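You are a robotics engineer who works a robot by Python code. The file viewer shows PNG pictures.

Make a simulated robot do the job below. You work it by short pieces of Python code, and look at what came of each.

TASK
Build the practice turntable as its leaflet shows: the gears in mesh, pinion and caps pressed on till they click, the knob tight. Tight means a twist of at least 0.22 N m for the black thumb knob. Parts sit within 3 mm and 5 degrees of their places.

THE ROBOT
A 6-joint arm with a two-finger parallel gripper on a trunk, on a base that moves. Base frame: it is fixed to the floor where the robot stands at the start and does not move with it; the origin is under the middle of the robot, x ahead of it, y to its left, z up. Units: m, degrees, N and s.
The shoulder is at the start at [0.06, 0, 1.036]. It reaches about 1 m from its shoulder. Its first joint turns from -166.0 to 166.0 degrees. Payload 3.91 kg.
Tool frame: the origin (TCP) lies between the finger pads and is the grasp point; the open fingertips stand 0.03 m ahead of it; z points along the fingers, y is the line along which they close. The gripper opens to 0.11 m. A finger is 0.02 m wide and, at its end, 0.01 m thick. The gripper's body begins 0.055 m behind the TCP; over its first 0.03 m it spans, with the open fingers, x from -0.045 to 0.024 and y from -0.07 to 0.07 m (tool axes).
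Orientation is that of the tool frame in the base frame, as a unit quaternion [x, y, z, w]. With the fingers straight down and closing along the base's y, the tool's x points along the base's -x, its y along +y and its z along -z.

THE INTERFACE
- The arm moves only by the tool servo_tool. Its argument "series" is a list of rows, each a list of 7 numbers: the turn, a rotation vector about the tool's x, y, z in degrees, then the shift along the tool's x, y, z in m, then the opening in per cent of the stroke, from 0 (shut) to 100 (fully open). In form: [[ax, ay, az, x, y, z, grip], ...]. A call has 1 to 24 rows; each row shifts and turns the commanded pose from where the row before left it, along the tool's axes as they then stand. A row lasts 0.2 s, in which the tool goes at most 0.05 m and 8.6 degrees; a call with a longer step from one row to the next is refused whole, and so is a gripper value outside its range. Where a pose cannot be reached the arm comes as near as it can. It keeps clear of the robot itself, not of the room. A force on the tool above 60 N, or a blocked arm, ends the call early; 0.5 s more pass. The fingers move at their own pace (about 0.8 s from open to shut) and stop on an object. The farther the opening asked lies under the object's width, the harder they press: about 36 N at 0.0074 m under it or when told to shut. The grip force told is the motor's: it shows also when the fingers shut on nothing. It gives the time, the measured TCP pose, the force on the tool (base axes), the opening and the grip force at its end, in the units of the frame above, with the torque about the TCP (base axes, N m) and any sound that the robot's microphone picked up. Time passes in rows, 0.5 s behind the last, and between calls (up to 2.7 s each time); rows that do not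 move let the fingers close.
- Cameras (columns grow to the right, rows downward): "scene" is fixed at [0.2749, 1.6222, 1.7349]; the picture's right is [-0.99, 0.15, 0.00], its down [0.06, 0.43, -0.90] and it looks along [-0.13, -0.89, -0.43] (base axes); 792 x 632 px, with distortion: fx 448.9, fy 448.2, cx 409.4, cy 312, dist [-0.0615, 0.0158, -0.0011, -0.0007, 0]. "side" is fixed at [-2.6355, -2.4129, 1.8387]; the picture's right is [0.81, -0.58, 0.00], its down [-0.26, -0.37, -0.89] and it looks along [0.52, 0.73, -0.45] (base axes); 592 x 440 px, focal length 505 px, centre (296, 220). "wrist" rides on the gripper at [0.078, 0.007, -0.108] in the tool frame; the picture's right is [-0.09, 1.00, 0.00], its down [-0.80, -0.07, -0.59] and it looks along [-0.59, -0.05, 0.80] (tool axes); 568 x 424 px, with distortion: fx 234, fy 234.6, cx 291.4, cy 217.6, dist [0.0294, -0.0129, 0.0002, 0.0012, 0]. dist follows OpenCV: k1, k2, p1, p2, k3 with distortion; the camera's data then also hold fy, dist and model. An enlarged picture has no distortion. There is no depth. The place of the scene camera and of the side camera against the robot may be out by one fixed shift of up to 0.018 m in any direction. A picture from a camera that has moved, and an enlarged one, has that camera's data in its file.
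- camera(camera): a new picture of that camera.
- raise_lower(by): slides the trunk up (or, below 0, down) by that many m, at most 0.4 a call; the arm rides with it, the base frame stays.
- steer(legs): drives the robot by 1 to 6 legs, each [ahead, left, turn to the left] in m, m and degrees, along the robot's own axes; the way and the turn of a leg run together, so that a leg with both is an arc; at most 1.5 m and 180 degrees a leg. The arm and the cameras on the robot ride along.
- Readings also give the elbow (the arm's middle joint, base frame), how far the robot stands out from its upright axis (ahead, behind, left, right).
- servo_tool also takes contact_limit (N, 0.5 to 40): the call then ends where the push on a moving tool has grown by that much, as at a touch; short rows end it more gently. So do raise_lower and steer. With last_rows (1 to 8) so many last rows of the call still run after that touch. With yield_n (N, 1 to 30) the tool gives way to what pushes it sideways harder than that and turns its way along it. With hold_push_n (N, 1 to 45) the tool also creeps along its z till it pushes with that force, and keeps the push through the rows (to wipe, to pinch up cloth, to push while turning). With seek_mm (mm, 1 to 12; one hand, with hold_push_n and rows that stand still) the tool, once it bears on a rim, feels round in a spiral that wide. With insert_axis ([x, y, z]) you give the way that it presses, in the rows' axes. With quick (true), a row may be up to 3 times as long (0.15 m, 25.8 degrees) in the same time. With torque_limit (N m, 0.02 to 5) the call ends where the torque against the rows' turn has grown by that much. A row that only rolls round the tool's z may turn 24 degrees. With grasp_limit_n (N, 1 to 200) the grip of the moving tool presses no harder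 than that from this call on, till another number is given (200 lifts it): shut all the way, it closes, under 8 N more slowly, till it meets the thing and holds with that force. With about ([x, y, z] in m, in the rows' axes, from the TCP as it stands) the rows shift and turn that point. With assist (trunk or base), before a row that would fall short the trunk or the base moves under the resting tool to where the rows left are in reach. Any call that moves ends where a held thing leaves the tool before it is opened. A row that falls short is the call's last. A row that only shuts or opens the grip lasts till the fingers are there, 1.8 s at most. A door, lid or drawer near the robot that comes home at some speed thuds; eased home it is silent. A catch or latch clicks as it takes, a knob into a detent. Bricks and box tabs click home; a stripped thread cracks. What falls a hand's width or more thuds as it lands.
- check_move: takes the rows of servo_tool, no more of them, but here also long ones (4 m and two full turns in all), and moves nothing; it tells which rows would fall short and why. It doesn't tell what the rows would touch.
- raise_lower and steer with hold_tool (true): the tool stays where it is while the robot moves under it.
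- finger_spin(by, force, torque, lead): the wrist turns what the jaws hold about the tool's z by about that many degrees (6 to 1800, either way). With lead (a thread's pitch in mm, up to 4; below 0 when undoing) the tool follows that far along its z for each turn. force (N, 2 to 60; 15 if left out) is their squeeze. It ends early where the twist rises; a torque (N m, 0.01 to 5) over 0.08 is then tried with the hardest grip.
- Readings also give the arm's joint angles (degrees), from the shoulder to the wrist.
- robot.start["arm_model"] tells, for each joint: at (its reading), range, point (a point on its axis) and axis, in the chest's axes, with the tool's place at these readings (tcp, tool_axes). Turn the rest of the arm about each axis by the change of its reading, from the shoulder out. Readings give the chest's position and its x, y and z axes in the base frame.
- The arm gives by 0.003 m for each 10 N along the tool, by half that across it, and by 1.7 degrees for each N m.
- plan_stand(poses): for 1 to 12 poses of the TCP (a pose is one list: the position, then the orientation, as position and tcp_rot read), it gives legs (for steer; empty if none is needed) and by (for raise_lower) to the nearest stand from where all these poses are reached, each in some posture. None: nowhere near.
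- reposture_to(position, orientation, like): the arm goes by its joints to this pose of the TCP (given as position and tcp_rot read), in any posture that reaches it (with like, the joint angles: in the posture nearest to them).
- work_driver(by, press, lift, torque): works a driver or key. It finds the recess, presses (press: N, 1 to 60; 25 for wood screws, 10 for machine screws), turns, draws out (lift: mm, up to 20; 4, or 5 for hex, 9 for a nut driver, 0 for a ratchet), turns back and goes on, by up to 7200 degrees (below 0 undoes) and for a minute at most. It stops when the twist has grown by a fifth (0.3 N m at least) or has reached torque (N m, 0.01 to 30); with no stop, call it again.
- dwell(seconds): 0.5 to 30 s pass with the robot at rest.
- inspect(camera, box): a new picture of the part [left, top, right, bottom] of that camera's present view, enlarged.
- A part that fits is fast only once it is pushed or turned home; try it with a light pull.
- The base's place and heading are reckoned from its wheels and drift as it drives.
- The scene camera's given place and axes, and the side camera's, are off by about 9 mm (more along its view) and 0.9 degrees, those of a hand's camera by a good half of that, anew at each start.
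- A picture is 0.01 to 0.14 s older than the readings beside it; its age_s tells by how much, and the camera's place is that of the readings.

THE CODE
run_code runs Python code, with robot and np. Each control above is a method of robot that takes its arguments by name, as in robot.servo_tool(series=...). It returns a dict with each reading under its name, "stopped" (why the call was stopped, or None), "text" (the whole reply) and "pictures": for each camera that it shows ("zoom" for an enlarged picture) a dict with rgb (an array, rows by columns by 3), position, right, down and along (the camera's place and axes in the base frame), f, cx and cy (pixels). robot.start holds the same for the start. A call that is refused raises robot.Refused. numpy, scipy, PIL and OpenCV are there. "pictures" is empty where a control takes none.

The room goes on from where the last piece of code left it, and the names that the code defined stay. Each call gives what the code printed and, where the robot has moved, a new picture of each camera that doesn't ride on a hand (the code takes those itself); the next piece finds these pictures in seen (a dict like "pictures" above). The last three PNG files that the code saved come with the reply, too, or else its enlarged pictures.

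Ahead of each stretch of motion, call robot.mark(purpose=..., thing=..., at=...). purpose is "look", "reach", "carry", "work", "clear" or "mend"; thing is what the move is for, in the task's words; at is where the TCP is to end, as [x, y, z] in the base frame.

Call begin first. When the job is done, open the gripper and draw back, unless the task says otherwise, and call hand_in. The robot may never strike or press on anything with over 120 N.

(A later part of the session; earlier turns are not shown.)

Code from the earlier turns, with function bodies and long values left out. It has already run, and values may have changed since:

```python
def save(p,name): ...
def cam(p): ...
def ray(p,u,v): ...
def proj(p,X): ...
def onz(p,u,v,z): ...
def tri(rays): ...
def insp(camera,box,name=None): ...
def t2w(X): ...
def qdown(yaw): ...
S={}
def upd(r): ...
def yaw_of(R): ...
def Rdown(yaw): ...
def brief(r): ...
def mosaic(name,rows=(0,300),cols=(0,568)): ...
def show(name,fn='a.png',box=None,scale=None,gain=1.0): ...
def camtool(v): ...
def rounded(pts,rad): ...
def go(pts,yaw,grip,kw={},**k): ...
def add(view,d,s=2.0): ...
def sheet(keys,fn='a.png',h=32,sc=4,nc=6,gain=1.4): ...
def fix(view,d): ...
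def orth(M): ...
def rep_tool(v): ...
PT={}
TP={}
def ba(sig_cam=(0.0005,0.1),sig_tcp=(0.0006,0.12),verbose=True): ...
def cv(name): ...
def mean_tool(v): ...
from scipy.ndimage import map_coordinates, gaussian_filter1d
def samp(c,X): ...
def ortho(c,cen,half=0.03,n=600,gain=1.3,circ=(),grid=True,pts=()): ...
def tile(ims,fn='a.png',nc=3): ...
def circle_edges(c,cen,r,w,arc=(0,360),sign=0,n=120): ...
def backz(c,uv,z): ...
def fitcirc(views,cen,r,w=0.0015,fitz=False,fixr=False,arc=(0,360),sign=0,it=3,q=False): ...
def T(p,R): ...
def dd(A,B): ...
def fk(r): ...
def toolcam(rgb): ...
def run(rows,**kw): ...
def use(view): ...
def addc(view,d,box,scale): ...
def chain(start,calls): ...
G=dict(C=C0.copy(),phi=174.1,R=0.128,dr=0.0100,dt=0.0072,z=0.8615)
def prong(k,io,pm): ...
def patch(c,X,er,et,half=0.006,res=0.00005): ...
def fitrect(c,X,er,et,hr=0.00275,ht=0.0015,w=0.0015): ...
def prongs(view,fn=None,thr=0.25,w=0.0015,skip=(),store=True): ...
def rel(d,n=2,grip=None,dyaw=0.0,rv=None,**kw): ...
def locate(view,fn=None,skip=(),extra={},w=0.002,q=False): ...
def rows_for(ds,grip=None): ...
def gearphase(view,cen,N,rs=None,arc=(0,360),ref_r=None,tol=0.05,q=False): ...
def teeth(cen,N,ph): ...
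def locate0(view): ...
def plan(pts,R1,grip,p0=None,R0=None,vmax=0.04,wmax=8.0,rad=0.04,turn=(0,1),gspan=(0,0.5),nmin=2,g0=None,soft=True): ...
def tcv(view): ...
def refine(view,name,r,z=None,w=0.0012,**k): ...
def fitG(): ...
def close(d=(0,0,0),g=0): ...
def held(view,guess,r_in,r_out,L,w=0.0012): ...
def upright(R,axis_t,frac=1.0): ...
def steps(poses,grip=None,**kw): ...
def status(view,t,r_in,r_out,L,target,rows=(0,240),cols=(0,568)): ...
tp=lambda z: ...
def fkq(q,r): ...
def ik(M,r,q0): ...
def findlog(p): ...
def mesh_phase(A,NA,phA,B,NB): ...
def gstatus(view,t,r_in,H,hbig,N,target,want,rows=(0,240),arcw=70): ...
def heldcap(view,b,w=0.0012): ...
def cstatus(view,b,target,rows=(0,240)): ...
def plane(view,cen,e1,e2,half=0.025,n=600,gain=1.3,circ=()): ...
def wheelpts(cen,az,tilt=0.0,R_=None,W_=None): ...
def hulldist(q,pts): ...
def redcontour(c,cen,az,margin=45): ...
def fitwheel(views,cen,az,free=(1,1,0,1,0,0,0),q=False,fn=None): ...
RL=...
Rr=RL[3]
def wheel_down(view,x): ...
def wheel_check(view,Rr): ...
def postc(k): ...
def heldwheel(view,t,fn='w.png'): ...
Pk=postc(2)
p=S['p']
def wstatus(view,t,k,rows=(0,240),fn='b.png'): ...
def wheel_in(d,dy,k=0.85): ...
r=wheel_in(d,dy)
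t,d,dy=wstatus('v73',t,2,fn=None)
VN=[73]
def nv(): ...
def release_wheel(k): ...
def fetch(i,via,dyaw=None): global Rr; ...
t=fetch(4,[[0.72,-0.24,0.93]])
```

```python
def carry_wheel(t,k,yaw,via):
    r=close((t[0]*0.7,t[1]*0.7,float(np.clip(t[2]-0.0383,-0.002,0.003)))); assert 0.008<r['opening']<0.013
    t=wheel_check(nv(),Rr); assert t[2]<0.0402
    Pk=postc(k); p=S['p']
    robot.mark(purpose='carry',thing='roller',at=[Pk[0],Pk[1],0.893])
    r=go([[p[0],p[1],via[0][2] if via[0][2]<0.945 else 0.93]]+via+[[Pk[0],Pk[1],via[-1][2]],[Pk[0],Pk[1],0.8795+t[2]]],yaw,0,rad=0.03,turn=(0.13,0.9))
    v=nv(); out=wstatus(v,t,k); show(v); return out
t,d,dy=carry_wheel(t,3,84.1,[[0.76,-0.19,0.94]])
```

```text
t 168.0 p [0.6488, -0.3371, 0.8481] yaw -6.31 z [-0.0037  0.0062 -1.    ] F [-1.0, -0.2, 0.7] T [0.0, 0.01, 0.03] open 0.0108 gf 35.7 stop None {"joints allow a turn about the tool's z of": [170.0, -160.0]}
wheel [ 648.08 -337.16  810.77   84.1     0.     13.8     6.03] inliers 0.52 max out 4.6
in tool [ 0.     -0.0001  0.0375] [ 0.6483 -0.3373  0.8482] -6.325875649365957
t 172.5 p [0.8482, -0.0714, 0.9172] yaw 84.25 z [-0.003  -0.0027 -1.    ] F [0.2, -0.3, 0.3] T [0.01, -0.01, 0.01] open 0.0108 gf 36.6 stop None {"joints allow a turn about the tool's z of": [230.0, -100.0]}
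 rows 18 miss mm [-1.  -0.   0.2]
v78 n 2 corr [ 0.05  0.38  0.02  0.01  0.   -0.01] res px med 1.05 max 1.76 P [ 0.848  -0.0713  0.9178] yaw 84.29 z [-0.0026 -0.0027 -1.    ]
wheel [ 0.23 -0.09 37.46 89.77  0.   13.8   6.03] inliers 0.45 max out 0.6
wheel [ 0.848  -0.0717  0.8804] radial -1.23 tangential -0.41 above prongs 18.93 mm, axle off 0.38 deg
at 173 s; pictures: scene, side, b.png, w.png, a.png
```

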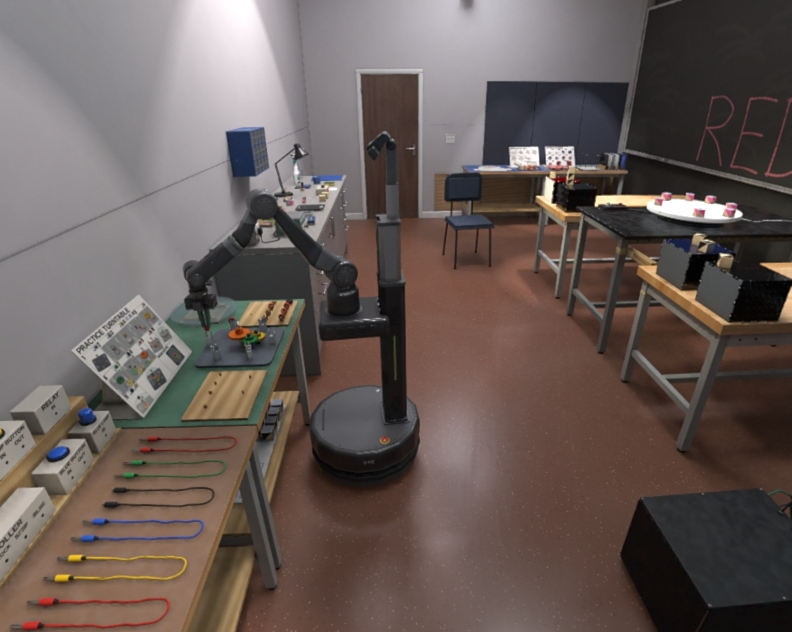

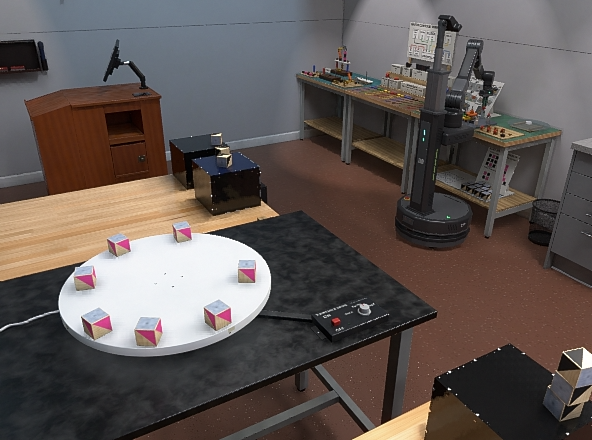

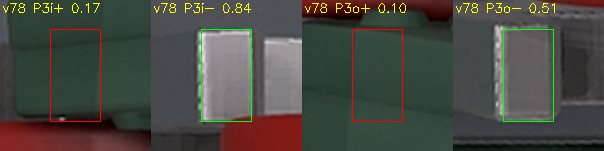

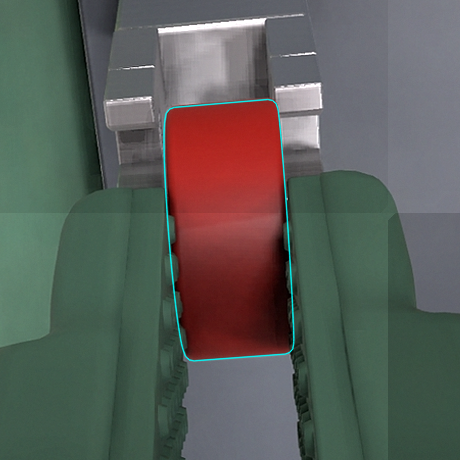

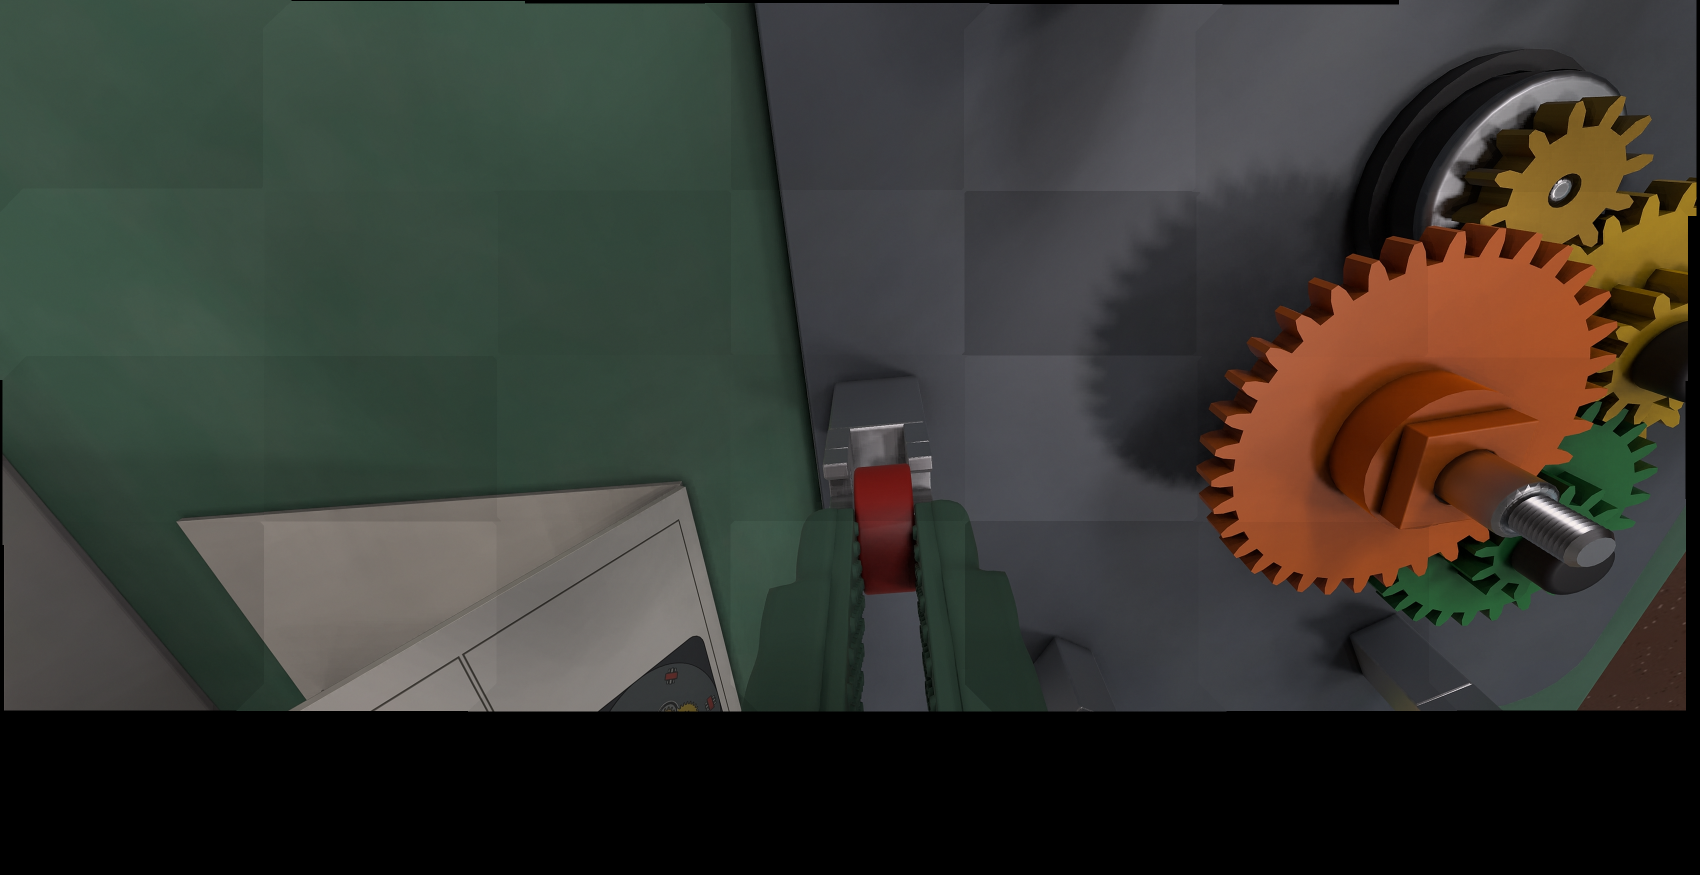

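```python
def seated(t,k):
    v=nv(); mosaic(v,rows=(125,235),cols=(245,345)); locate0(v); P,R=TP[v]; X=P+R@t; d=X-postc(k)
    print('wheel vs post mm',np.round(d*1000,2)); show(v,'a.png',box=(1480,820,2080,1350),scale=0.7,gain=1.4); return d
r=wheel_in(d,dy); d=seated(t,3)
```

```text
t 174.8 p [0.8486, -0.07, 0.8914] yaw 84.25 z [-0.0016 -0.0042 -1.    ] F [0.0, -0.5, 0.0] T [0.02, 0.03, 0.03] open 0.0108 gf 36.3 stop None {"joints allow a turn about the tool's z of": [230.0, -100.0]}
wheel vs post mm [-0.77  0.79 -7.33]
at 175 s; pictures: scene, side, a.png
```

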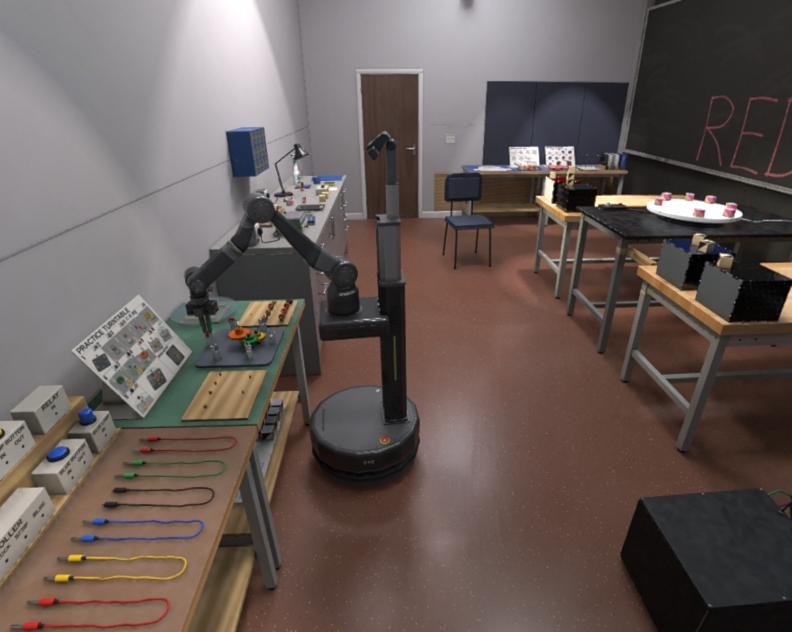

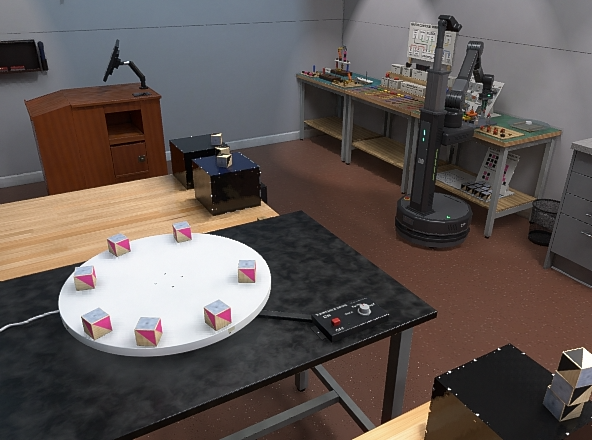

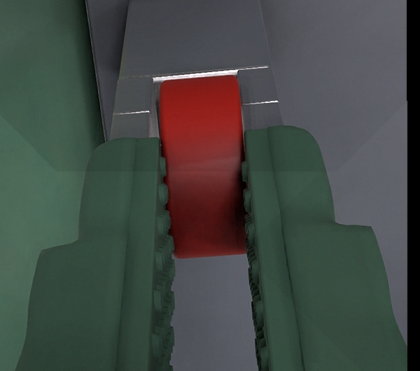

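```python
release_wheel(3)
t=fetch(5,[[0.78,-0.18,0.93]])
```

```text
t 175.5 p [0.8481, -0.0702, 0.8915] yaw 84.16 z [ 0.004  -0.0045 -1.    ] F [-1.0, 0.3, 0.1] T [-0.02, 0.01, -0.02] open 0.0269 gf 0.1 stop None {'mean force': [0.34, -0.15, 0.13], "joints allow a turn about the tool's z of": [230.0, -100.0]}
t 180.3 p [0.6427, -0.3958, 0.8654] yaw -5.96 z [ 0.0002  0.004  -1.    ] F [0.3, 0.0, 0.2] T [-0.04, 0.05, -0.02] open 0.0227 gf 0.0 stop None {"joints allow a turn about the tool's z of": [180.0, -160.0]}
 rows 18 miss mm [ 1.1  1.1 -0.6]
wheel [ 641.46 -396.56  810.77   84.1     0.     13.8     6.03] inliers 0.50 max out 5.8
d [-0.0014 -0.0002 -0.0162]
t 181.4 p [0.6413, -0.3955, 0.8502] yaw -5.96 z [ 0.0002  0.004  -1.    ] F [0.0, 0.9, 0.6] T [0.0, 0.01, 0.01] open 0.0227 gf 0.0 stop None {"joints allow a turn about the tool's z of": [180.0, -160.0]}
wheel [ 641.88 -397.09  810.77   84.1     0.     13.8     6.03] inliers 0.21 max out 44.9
in tool [-0.0001 -0.0009  0.0393] [ 0.6418 -0.3964  0.85  ] -5.9754961006117835
at 181 s; pictures: scene, side, b.png, w.png
```

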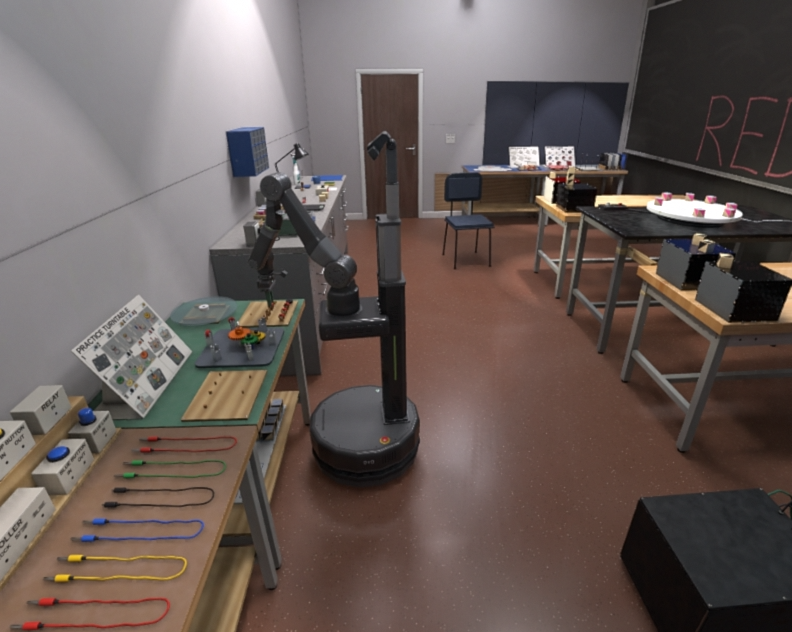

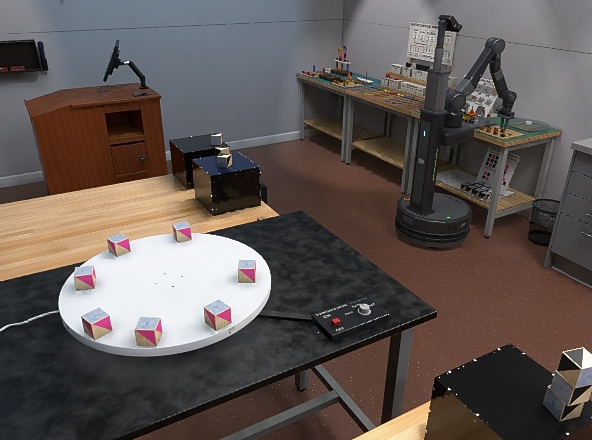

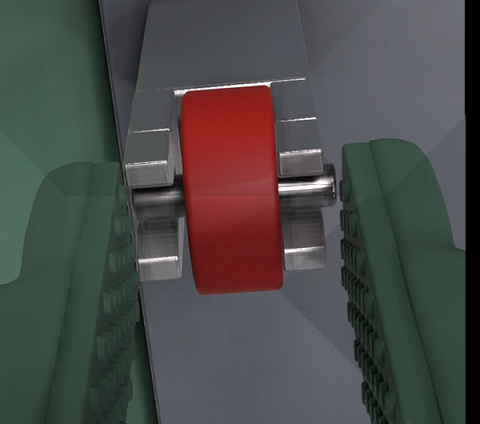

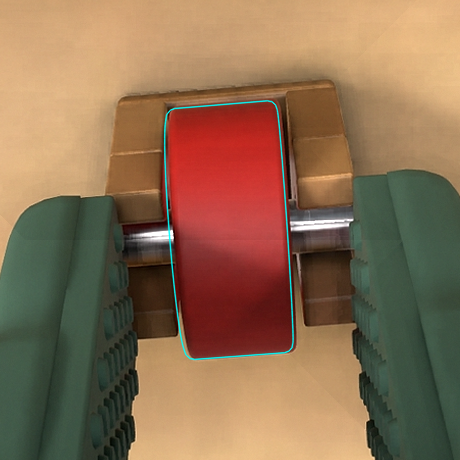

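```python
t[1]+=0.0003
t,d,dy=carry_wheel(t,4,-35.9,[[0.755,-0.2,0.942],[0.795,-0.06,0.942]])
```

```text
t 182.3 p [0.6424, -0.3955, 0.848] yaw -5.96 z [-0.0018  0.0041 -1.    ] F [-0.3, 0.4, 0.1] T [0.02, -0.04, 0.0] open 0.0107 gf 36.4 stop None {"joints allow a turn about the tool's z of": [180.0, -160.0]}
wheel [ 641.83 -395.7   810.77   84.1     0.     13.8     6.03] inliers 0.62 max out 1.6
in tool [ 0.001  -0.0002  0.0376] [ 0.6428 -0.3958  0.8483] -5.944596083571883
t 187.0 p [0.797, 0.0449, 0.9171] yaw -36.00 z [-0.0025 -0.0013 -1.    ] F [0.0, -0.7, -0.3] T [-0.01, 0.03, 0.0] open 0.0107 gf 35.8 stop None {"joints allow a turn about the tool's z of": [100.0, -240.0]}
 rows 18 miss mm [ 0.  -0.6  0. ]
v84 n 2 corr [ 0.52  0.33 -0.06  0.01 -0.01  0.  ] res px med 0.68 max 1.80 P [0.7971 0.0452 0.9176] yaw -35.91 z [-0.0029 -0.0011 -1.    ]
wheel [ 0.94 -0.1  37.57 89.33  0.   13.8   6.03] inliers 0.49 max out 0.9
wheel [0.7962 0.0457 0.88  ] radial -0.31 tangential 0.78 above prongs 18.54 mm, axle off 0.63 deg
at 187 s; pictures: scene, side, b.png, w.png, a.png
```

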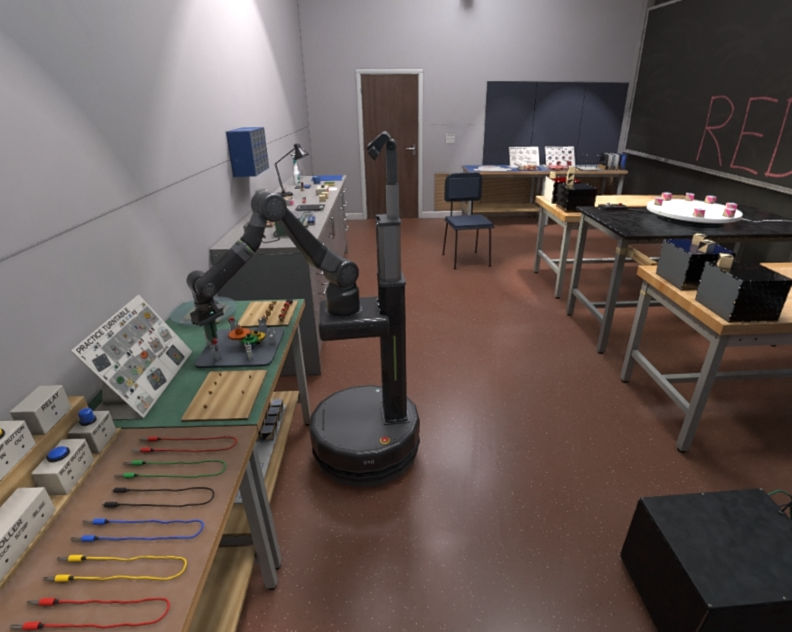

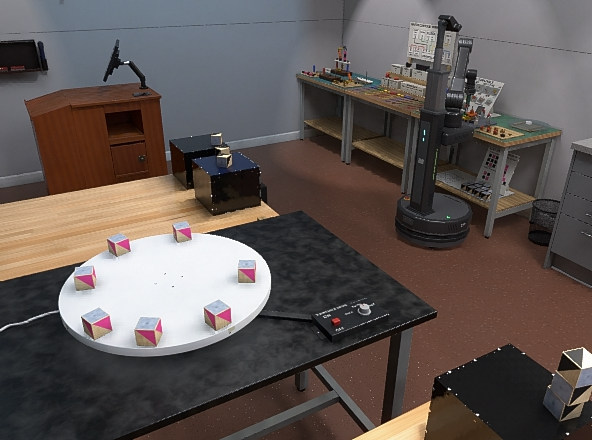

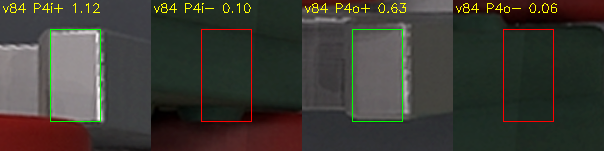

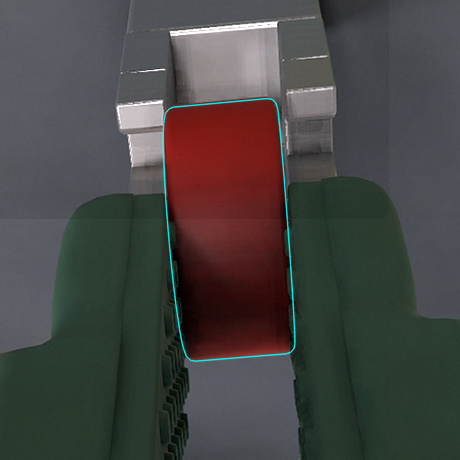

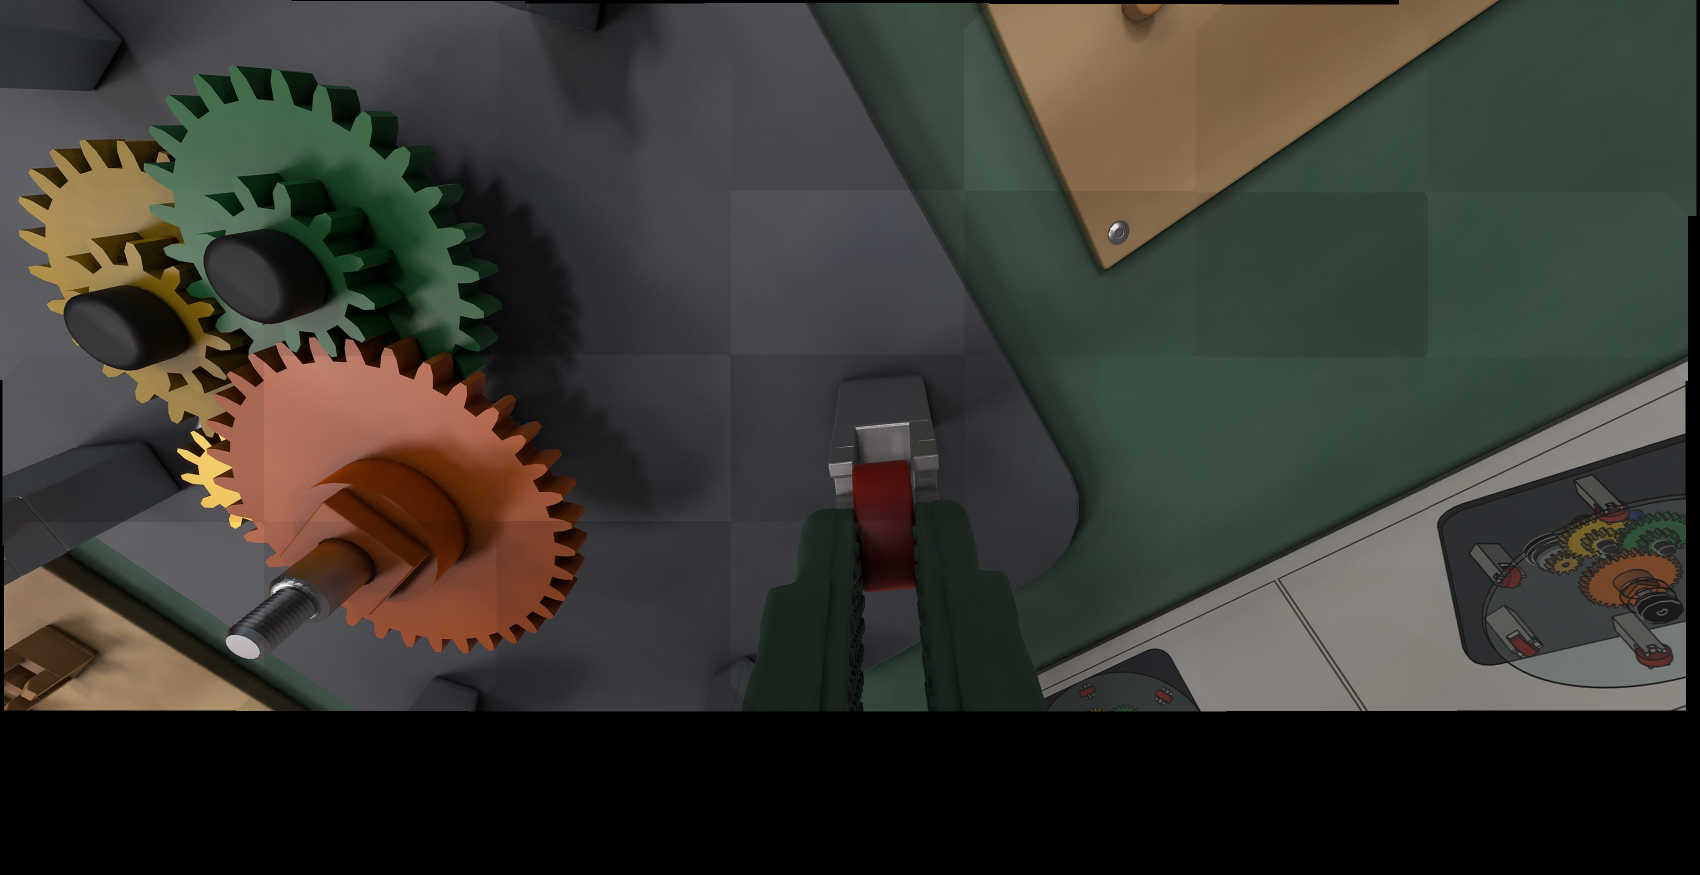

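```python
r=wheel_in(d,0); d=seated(t,4)
```

```text
t 188.4 p [0.797, 0.0451, 0.9114] yaw -36.00 z [-0.0025 -0.0013 -1.    ] F [0.2, 0.8, 0.0] T [0.0, 0.02, 0.04] open 0.0107 gf 36.0 stop stopped in row 5: the force on the tool changed by as much as was asked; the commanded pose now lies on the row's line, as far along as the tool got {"joints allow a turn about the tool's z of": [100.0, -240.0], 'stopped in row 5': "the force on the tool changed by as much as was asked; the commanded pose now lies on the row's line, as far along as the tool got"}
wheel vs post mm [-0.77 -0.41 12.92]
at 188 s; pictures: scene, side, a.png
```

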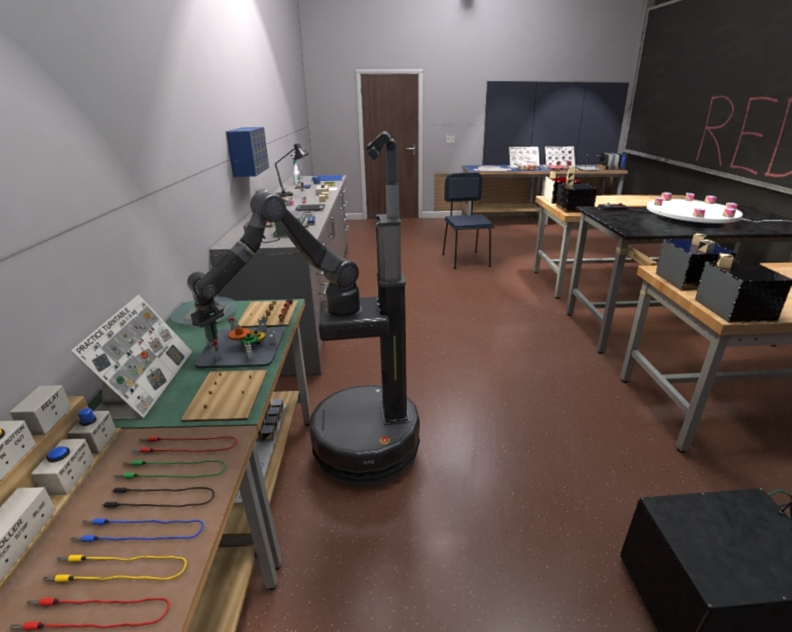

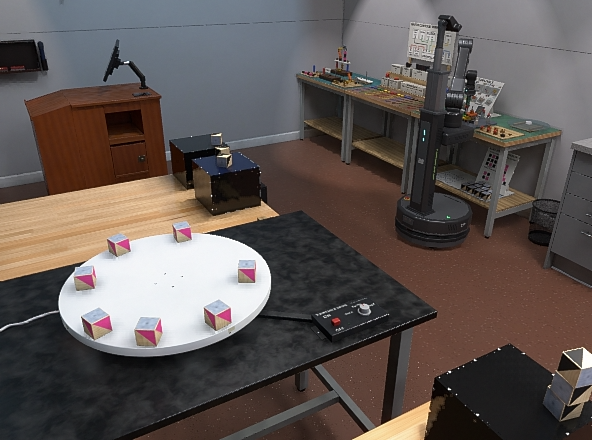

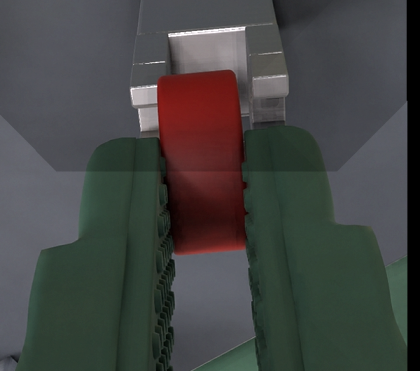

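```python
v='v%d'%VN[0]; locate(v,'b.png'); P,R=TP[v]; t,az=heldwheel(v,t); X=P+R@t; d=X-postc(4)
a=np.radians(G['phi']+240); er=np.array([np.cos(a),np.sin(a),0]); et=np.array([-np.sin(a),np.cos(a),0]); print('radial %.2f tang %.2f z %.2f'%(d@er*1000,d@et*1000,d[2]*1000))
show(v,'a.png',box=(1600,820,1960,1150),scale=2.5,gain=1.4)
```

```text
v85 n 2 corr [-0.16  0.04 -0.32  0.    0.    0.  ] res px med 2.54 max 7.00 P [0.7969 0.0447 0.9116] yaw -35.91 z [-0.0021 -0.0022 -1.    ]
wheel [ 0.94 -0.13 37.57 89.49  0.   13.8   6.03] inliers 0.49 max out 0.8
radial -0.87 tang 0.54 z 12.60
at 188 s; pictures: b.png, w.png, a.png
```

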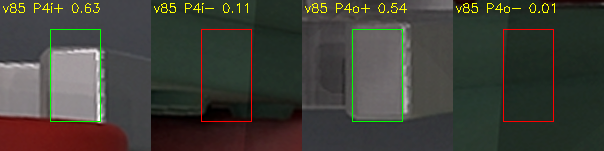

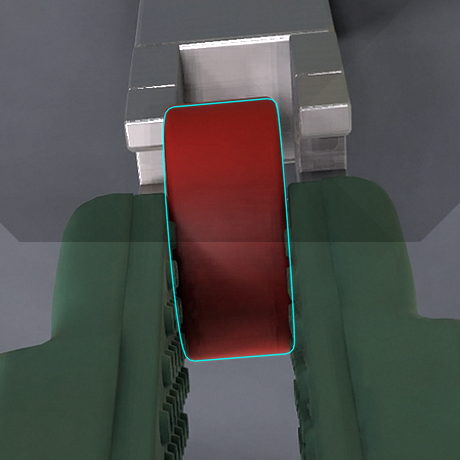

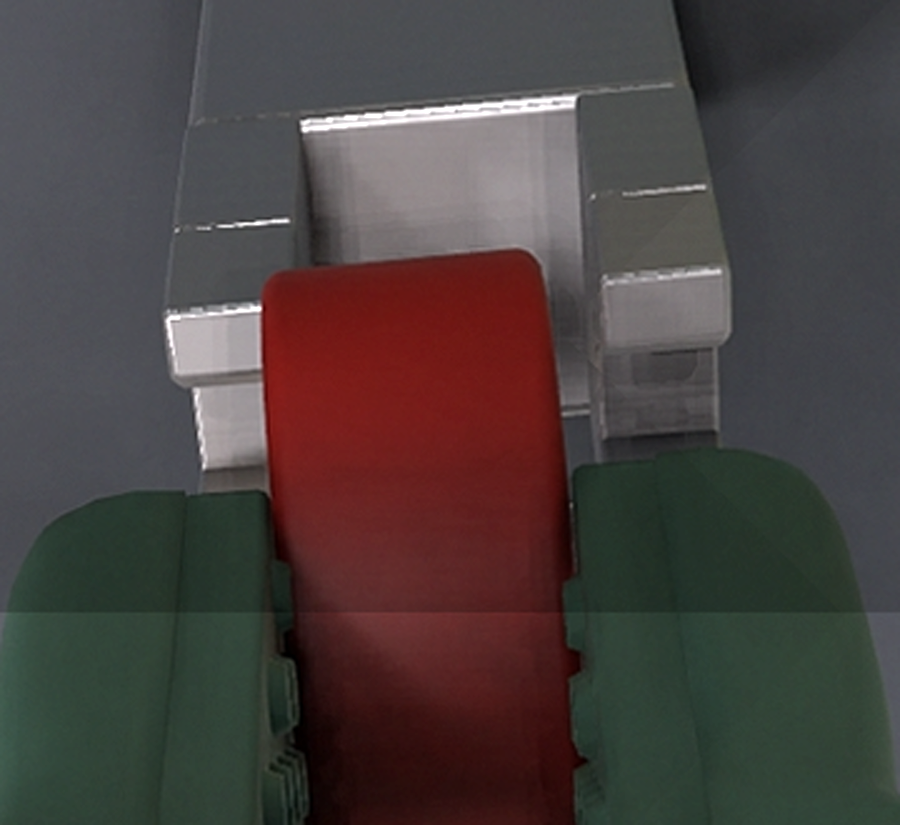

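```python
def postedge(view,k):
    """radial offset of the post as seen, from the outer edges of its near prongs"""
    c=cv(view); a=np.radians(G['phi']+60*k); er=np.array([np.cos(a),np.sin(a),0]); et=np.array([-np.sin(a),np.cos(a),0]); X=postc(k)
    s=np.sign((c['position']-X)@et); out=[]
    for side in (-1,1):
        rr=side*0.0128+np.linspace(-0.002,0.002,161); tt=s*np.linspace(0.0062,0.0082,9)
        I=np.log(samp(c,X+rr[None,:,None]*er+tt[:,None,None]*et).mean(0)+15); g=np.linalg.norm(gaussian_filter1d(I,4,axis=0,order=1,mode='nearest'),axis=1)
        j=np.where(g>0.55*g.max())[0]; j0=j[-1] if side>0 else j[0]
        lo,hi=max(0,j0-8),min(len(g),j0+9); out.append(rr[lo+g[lo:hi].argmax()])
    print('post edges mm',np.round(np.array(out)*1000,2)); return (out[0]+out[1])/2*er
for vv,k in (('v72',2),('v78',3),('v84',4),('v85',4)): e=postedge(vv,k)
d2=d-e; print('radial',d2@er*1000)
```

```text
post edges mm [-12.8   12.95]
post edges mm [-12.82  14.25]
post edges mm [-13.   12.8]
post edges mm [-12.22  13.52]
radial -1.5246787471403234
at 188 s; pictures: none, as the robot has not moved
```

```python
use(v); r=wheel_in(d2,0,k=0.95); d=seated(t,4)
```

```text
t 189.5 p [0.798, 0.0451, 0.9125] yaw -36.00 z [-0.0025 -0.0013 -1.    ] F [-0.4, -0.5, -0.1] T [0.01, -0.02, 0.0] open 0.0107 gf 36.1 stop stopped in row 3: the force on the tool changed by as much as was asked; the commanded pose now lies on the row's line, as far along as the tool got {"joints allow a turn about the tool's z of": [100.0, -240.0], 'stopped in row 3': "the force on the tool changed by as much as was asked; the commanded pose now lies on the row's line, as far along as the tool got"}
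wheel vs post mm [-0.2  -0.59 13.53]
at 189 s; pictures: scene, side, a.png
```

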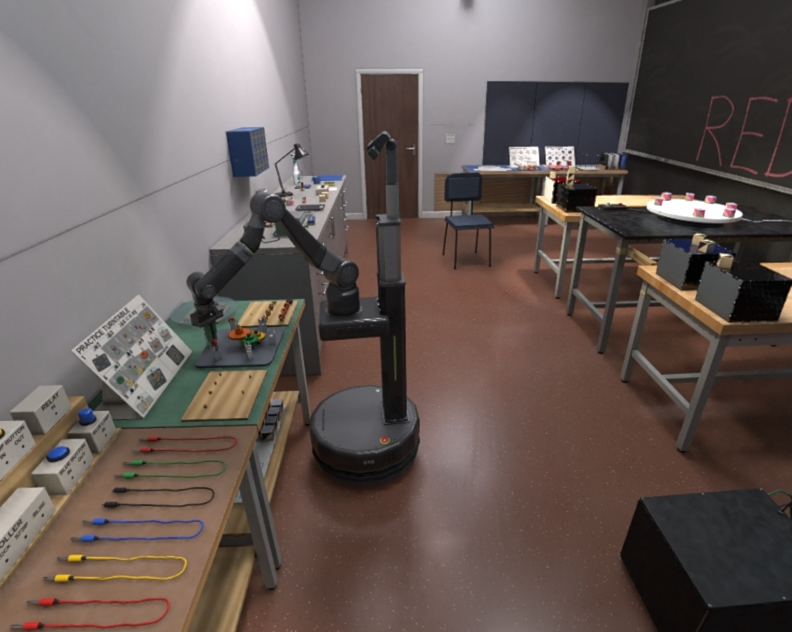

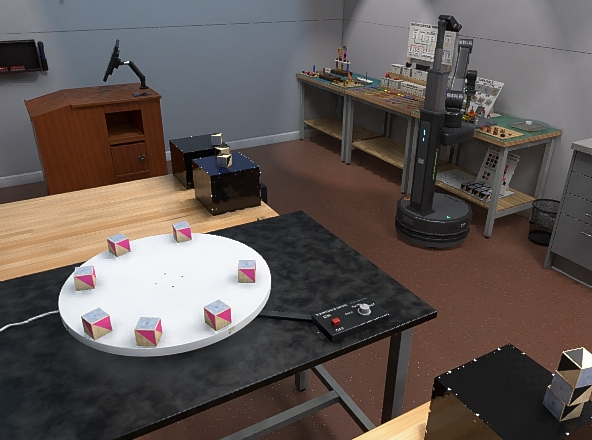

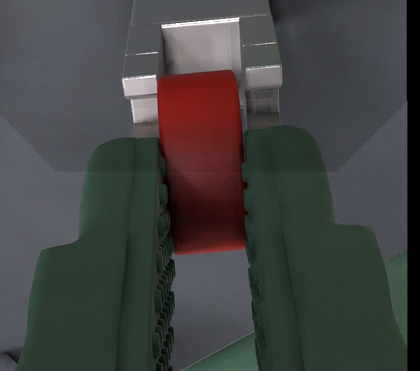

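```python
v='v%d'%VN[0]; P,R=TP[v]; t,az=heldwheel(v,t); X=P+R@t; d=X-postc(4); e=postedge(v,4); d2=d-e
print('radial %.2f tang %.2f z %.2f'%(d2@er*1000,d2@et*1000,d2[2]*1000))
show(v,'a.png',box=(1600,820,1960,1150),scale=2.5,gain=1.4)
z=insp('scene',[200,322,230,352],'b.png')
```

```text
wheel [ 0.93 -0.15 37.57 89.54  0.   13.8   6.03] inliers 0.49 max out 0.8
post edges mm [-13.08  12.88]
radial -0.51 tang -0.20 z 13.53
at 189 s; pictures: w.png, a.png, b.png
```

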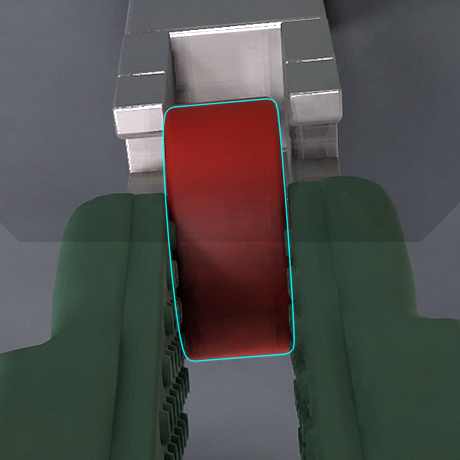

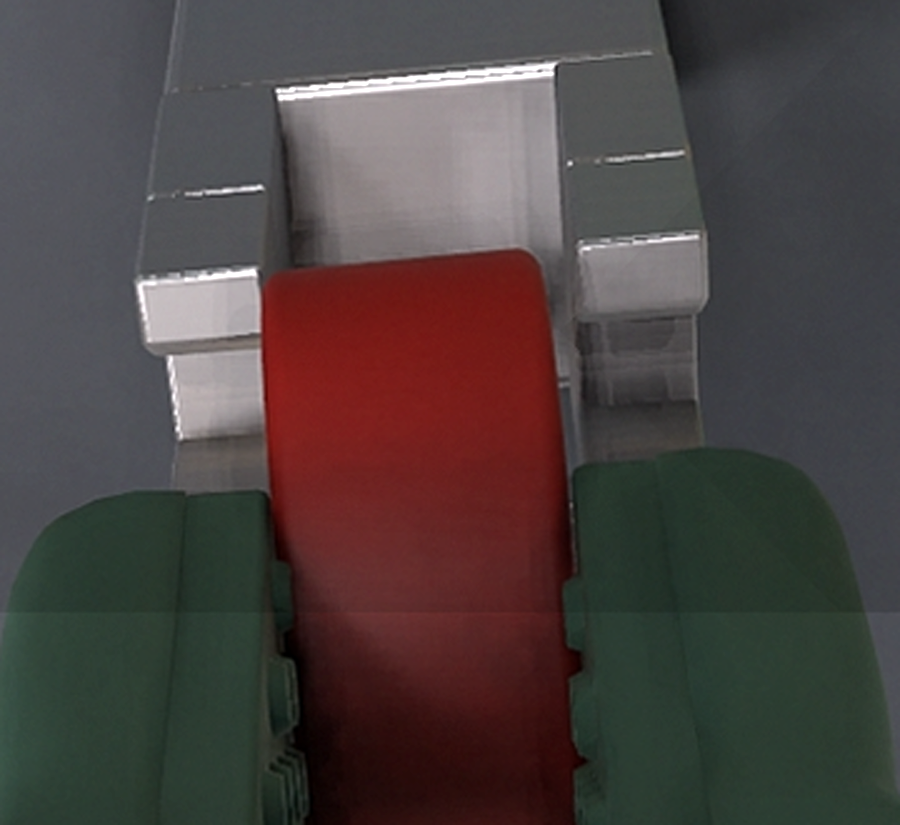

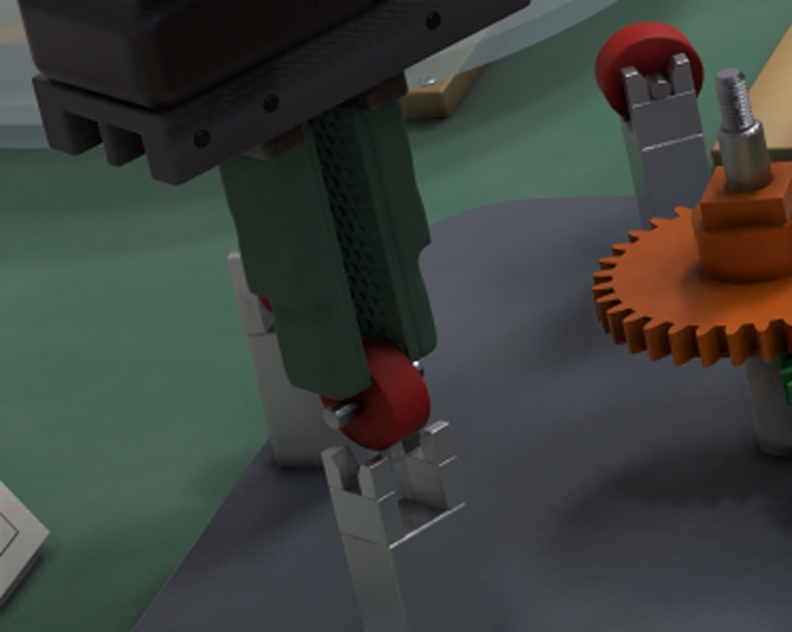

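```python
r=wheel_in(d2-0.0002*er,0,k=1.0); d=seated(t,4)
```

```text
t 191.8 p [0.7983, 0.0455, 0.8926] yaw -36.00 z [-0.0025 -0.0013 -1.    ] F [-0.4, -0.2, 0.4] T [-0.01, -0.01, -0.01] open 0.0107 gf 35.3 stop stopped in row 8: the force on the tool changed by as much as was asked; the commanded pose now lies on the row's line, as far along as the tool got {"joints allow a turn about the tool's z of": [100.0, -240.0], 'stopped in row 8': "the force on the tool changed by as much as was asked; the commanded pose now lies on the row's line, as far along as the tool got"}
wheel vs post mm [ 0.25 -0.37 -7.04]
at 192 s; pictures: scene, side, a.png
```

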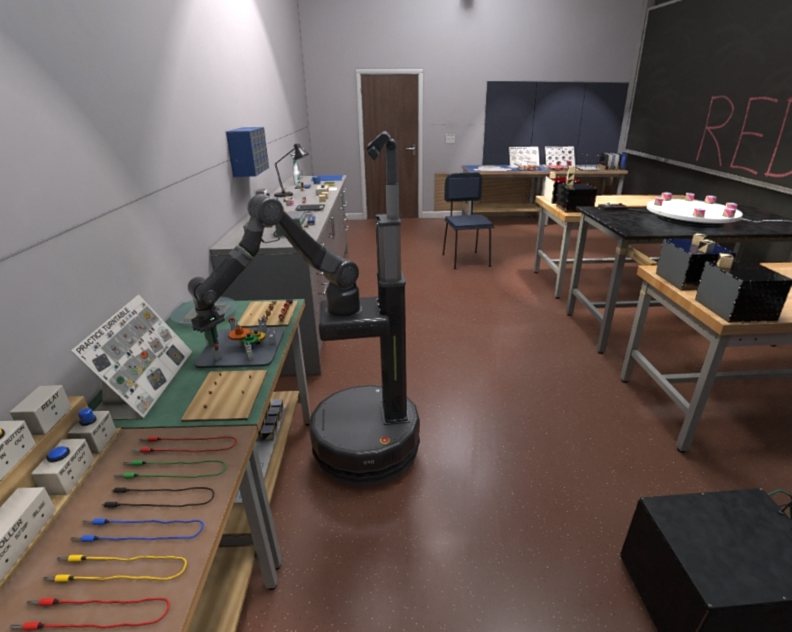

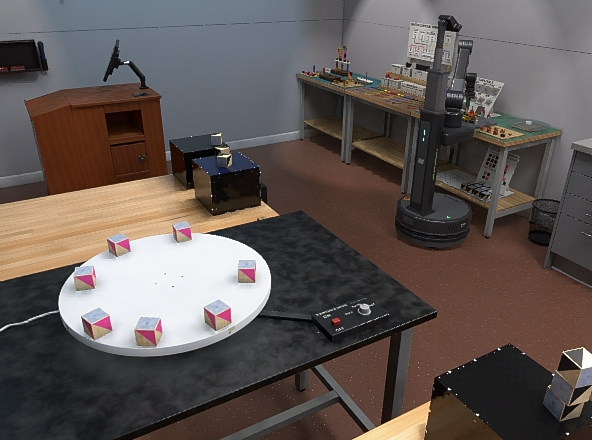

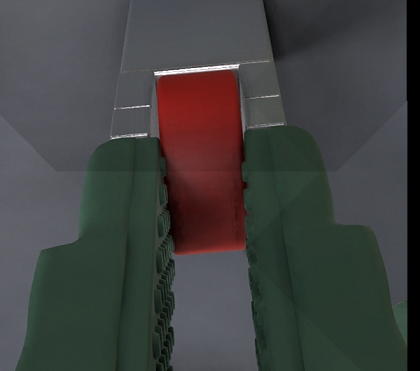

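```python
release_wheel(4)
t=fetch(0,[[0.78,0.02,0.965],[0.69,-0.11,0.965]])
```

```text
t 192.6 p [0.7981, 0.0455, 0.8926] yaw -36.00 z [-0.005  -0.0026 -1.    ] F [1.1, 0.2, 0.3] T [-0.01, 0.01, 0.02] open 0.0267 gf 0.0 stop None {'mean force': [0.0, 0.22, 0.2], "joints allow a turn about the tool's z of": [100.0, -240.0]}
t 196.3 p [0.5789, -0.27, 0.8659] yaw -5.96 z [ 0.0022  0.0039 -1.    ] F [-0.6, -0.1, 0.3] T [0.01, 0.03, 0.0] open 0.023 gf 0.0 stop None {"joints allow a turn about the tool's z of": [160.0, -180.0]}
 rows 16 miss mm [-0.4 -0.2 -0.1]
wheel [ 579.54 -269.79  810.77   84.1     0.     13.8     6.03] inliers 0.62 max out 6.1
d [ 0.0014  0.0008 -0.0166]
t 198.3 p [0.5804, -0.2688, 0.847] yaw -5.96 z [ 0.0001  0.002  -1.    ] F [0.1, -0.7, 0.4] T [-0.04, 0.02, 0.02] open 0.023 gf 0.2 stop None {"joints allow a turn about the tool's z of": [160.0, -180.0]}
wheel [ 578.67 -270.53  810.77   84.1     0.     13.8     6.03] inliers 0.31 max out 33.5
in tool [ 0.0008 -0.0019  0.0369] [ 0.5797 -0.2688  0.8477] -5.963394569819979
at 198 s; pictures: scene, side, b.png, w.png
```

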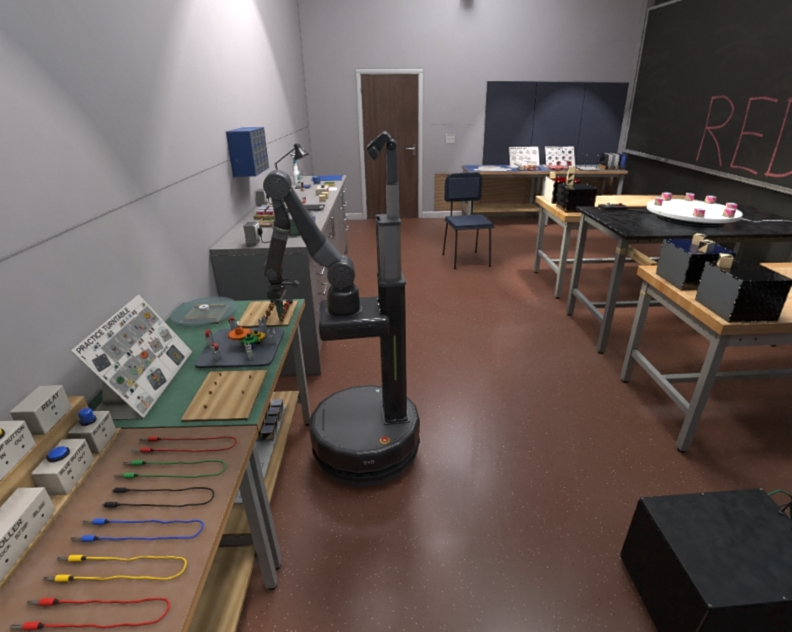

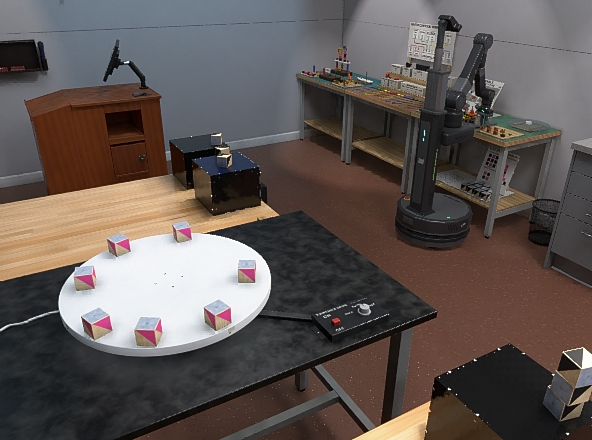

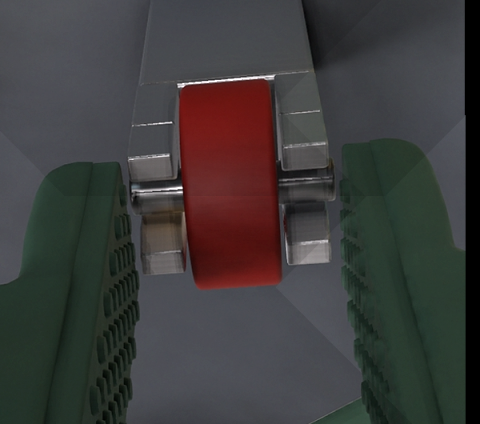

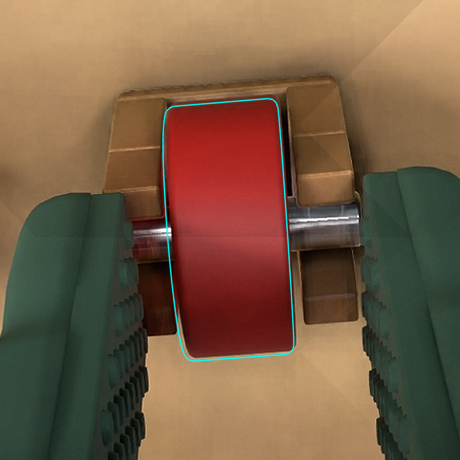

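```python
print(S['p'],S['g'],t,Rr)
from PIL import Image
Image.fromarray(seen['scene']['rgb']).save('/tmp/s.png') if 'scene' in seen else None
```

```text
[ 0.5797 -0.2688  0.8477] 21.0 [ 0.0008 -0.0019  0.0369] [ 0.5793 -0.2698  0.8108]
at 198 s; pictures: s.png
```

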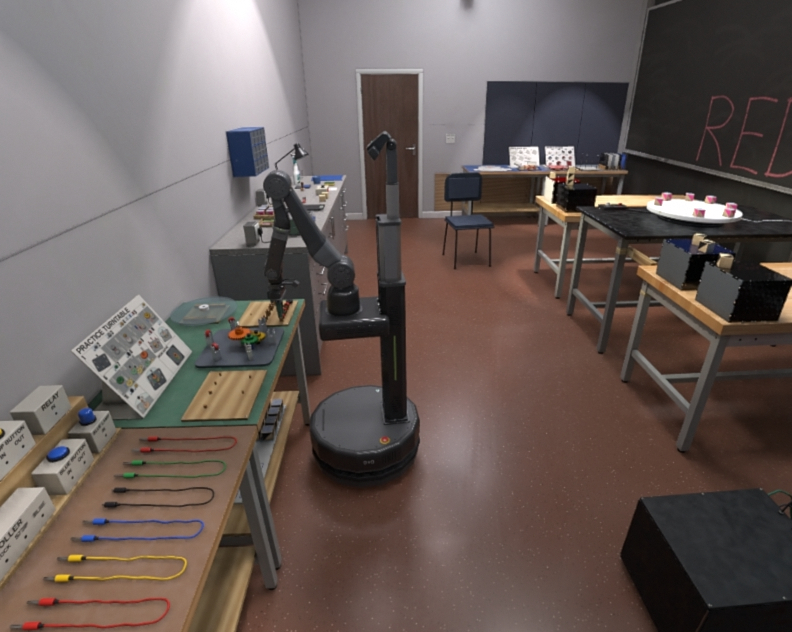

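```python
t,d,dy=carry_wheel(t,5,24.1,[[0.625,-0.1,0.942]])
```

```text
t 199.0 p [0.5796, -0.2681, 0.8491] yaw -5.96 z [ 0.0001  0.002  -1.    ] F [0.6, 0.4, -0.3] T [-0.01, 0.05, 0.0] open 0.0107 gf 35.5 stop None {"joints allow a turn about the tool's z of": [160.0, -180.0]}
wheel [ 579.66 -269.12  810.77   84.1     0.     13.8     6.03] inliers 0.66 max out 1.1
in tool [-0.0004 -0.      0.0387] [ 0.5792 -0.2691  0.8495] -5.907902059521033
t 203.1 p [0.6675, 0.0567, 0.9194] yaw 24.24 z [ 0.0035  0.0028 -1.    ] F [-0.3, 0.1, -0.5] T [0.0, 0.02, 0.01] open 0.0107 gf 36.0 stop None {"joints allow a turn about the tool's z of": [150.0, -190.0]}
 rows 15 miss mm [-2.1 -1.9  1.2]
v92 n 2 corr [ 0.17  1.32  0.03  0.03 -0.   -0.01] res px med 1.29 max 1.60 P [0.6677 0.0579 0.9198] yaw 24.22 z [ 0.0034  0.0028 -1.    ]
wheel [ 0.05 -0.41 38.7  92.13  0.   13.8   6.03] inliers 0.29 max out 1.6
wheel [0.6679 0.0576 0.8811] radial -0.21 tangential 1.87 above prongs 19.64 mm, axle off -2.04 deg
at 203 s; pictures: scene, side, b.png, w.png, a.png
```

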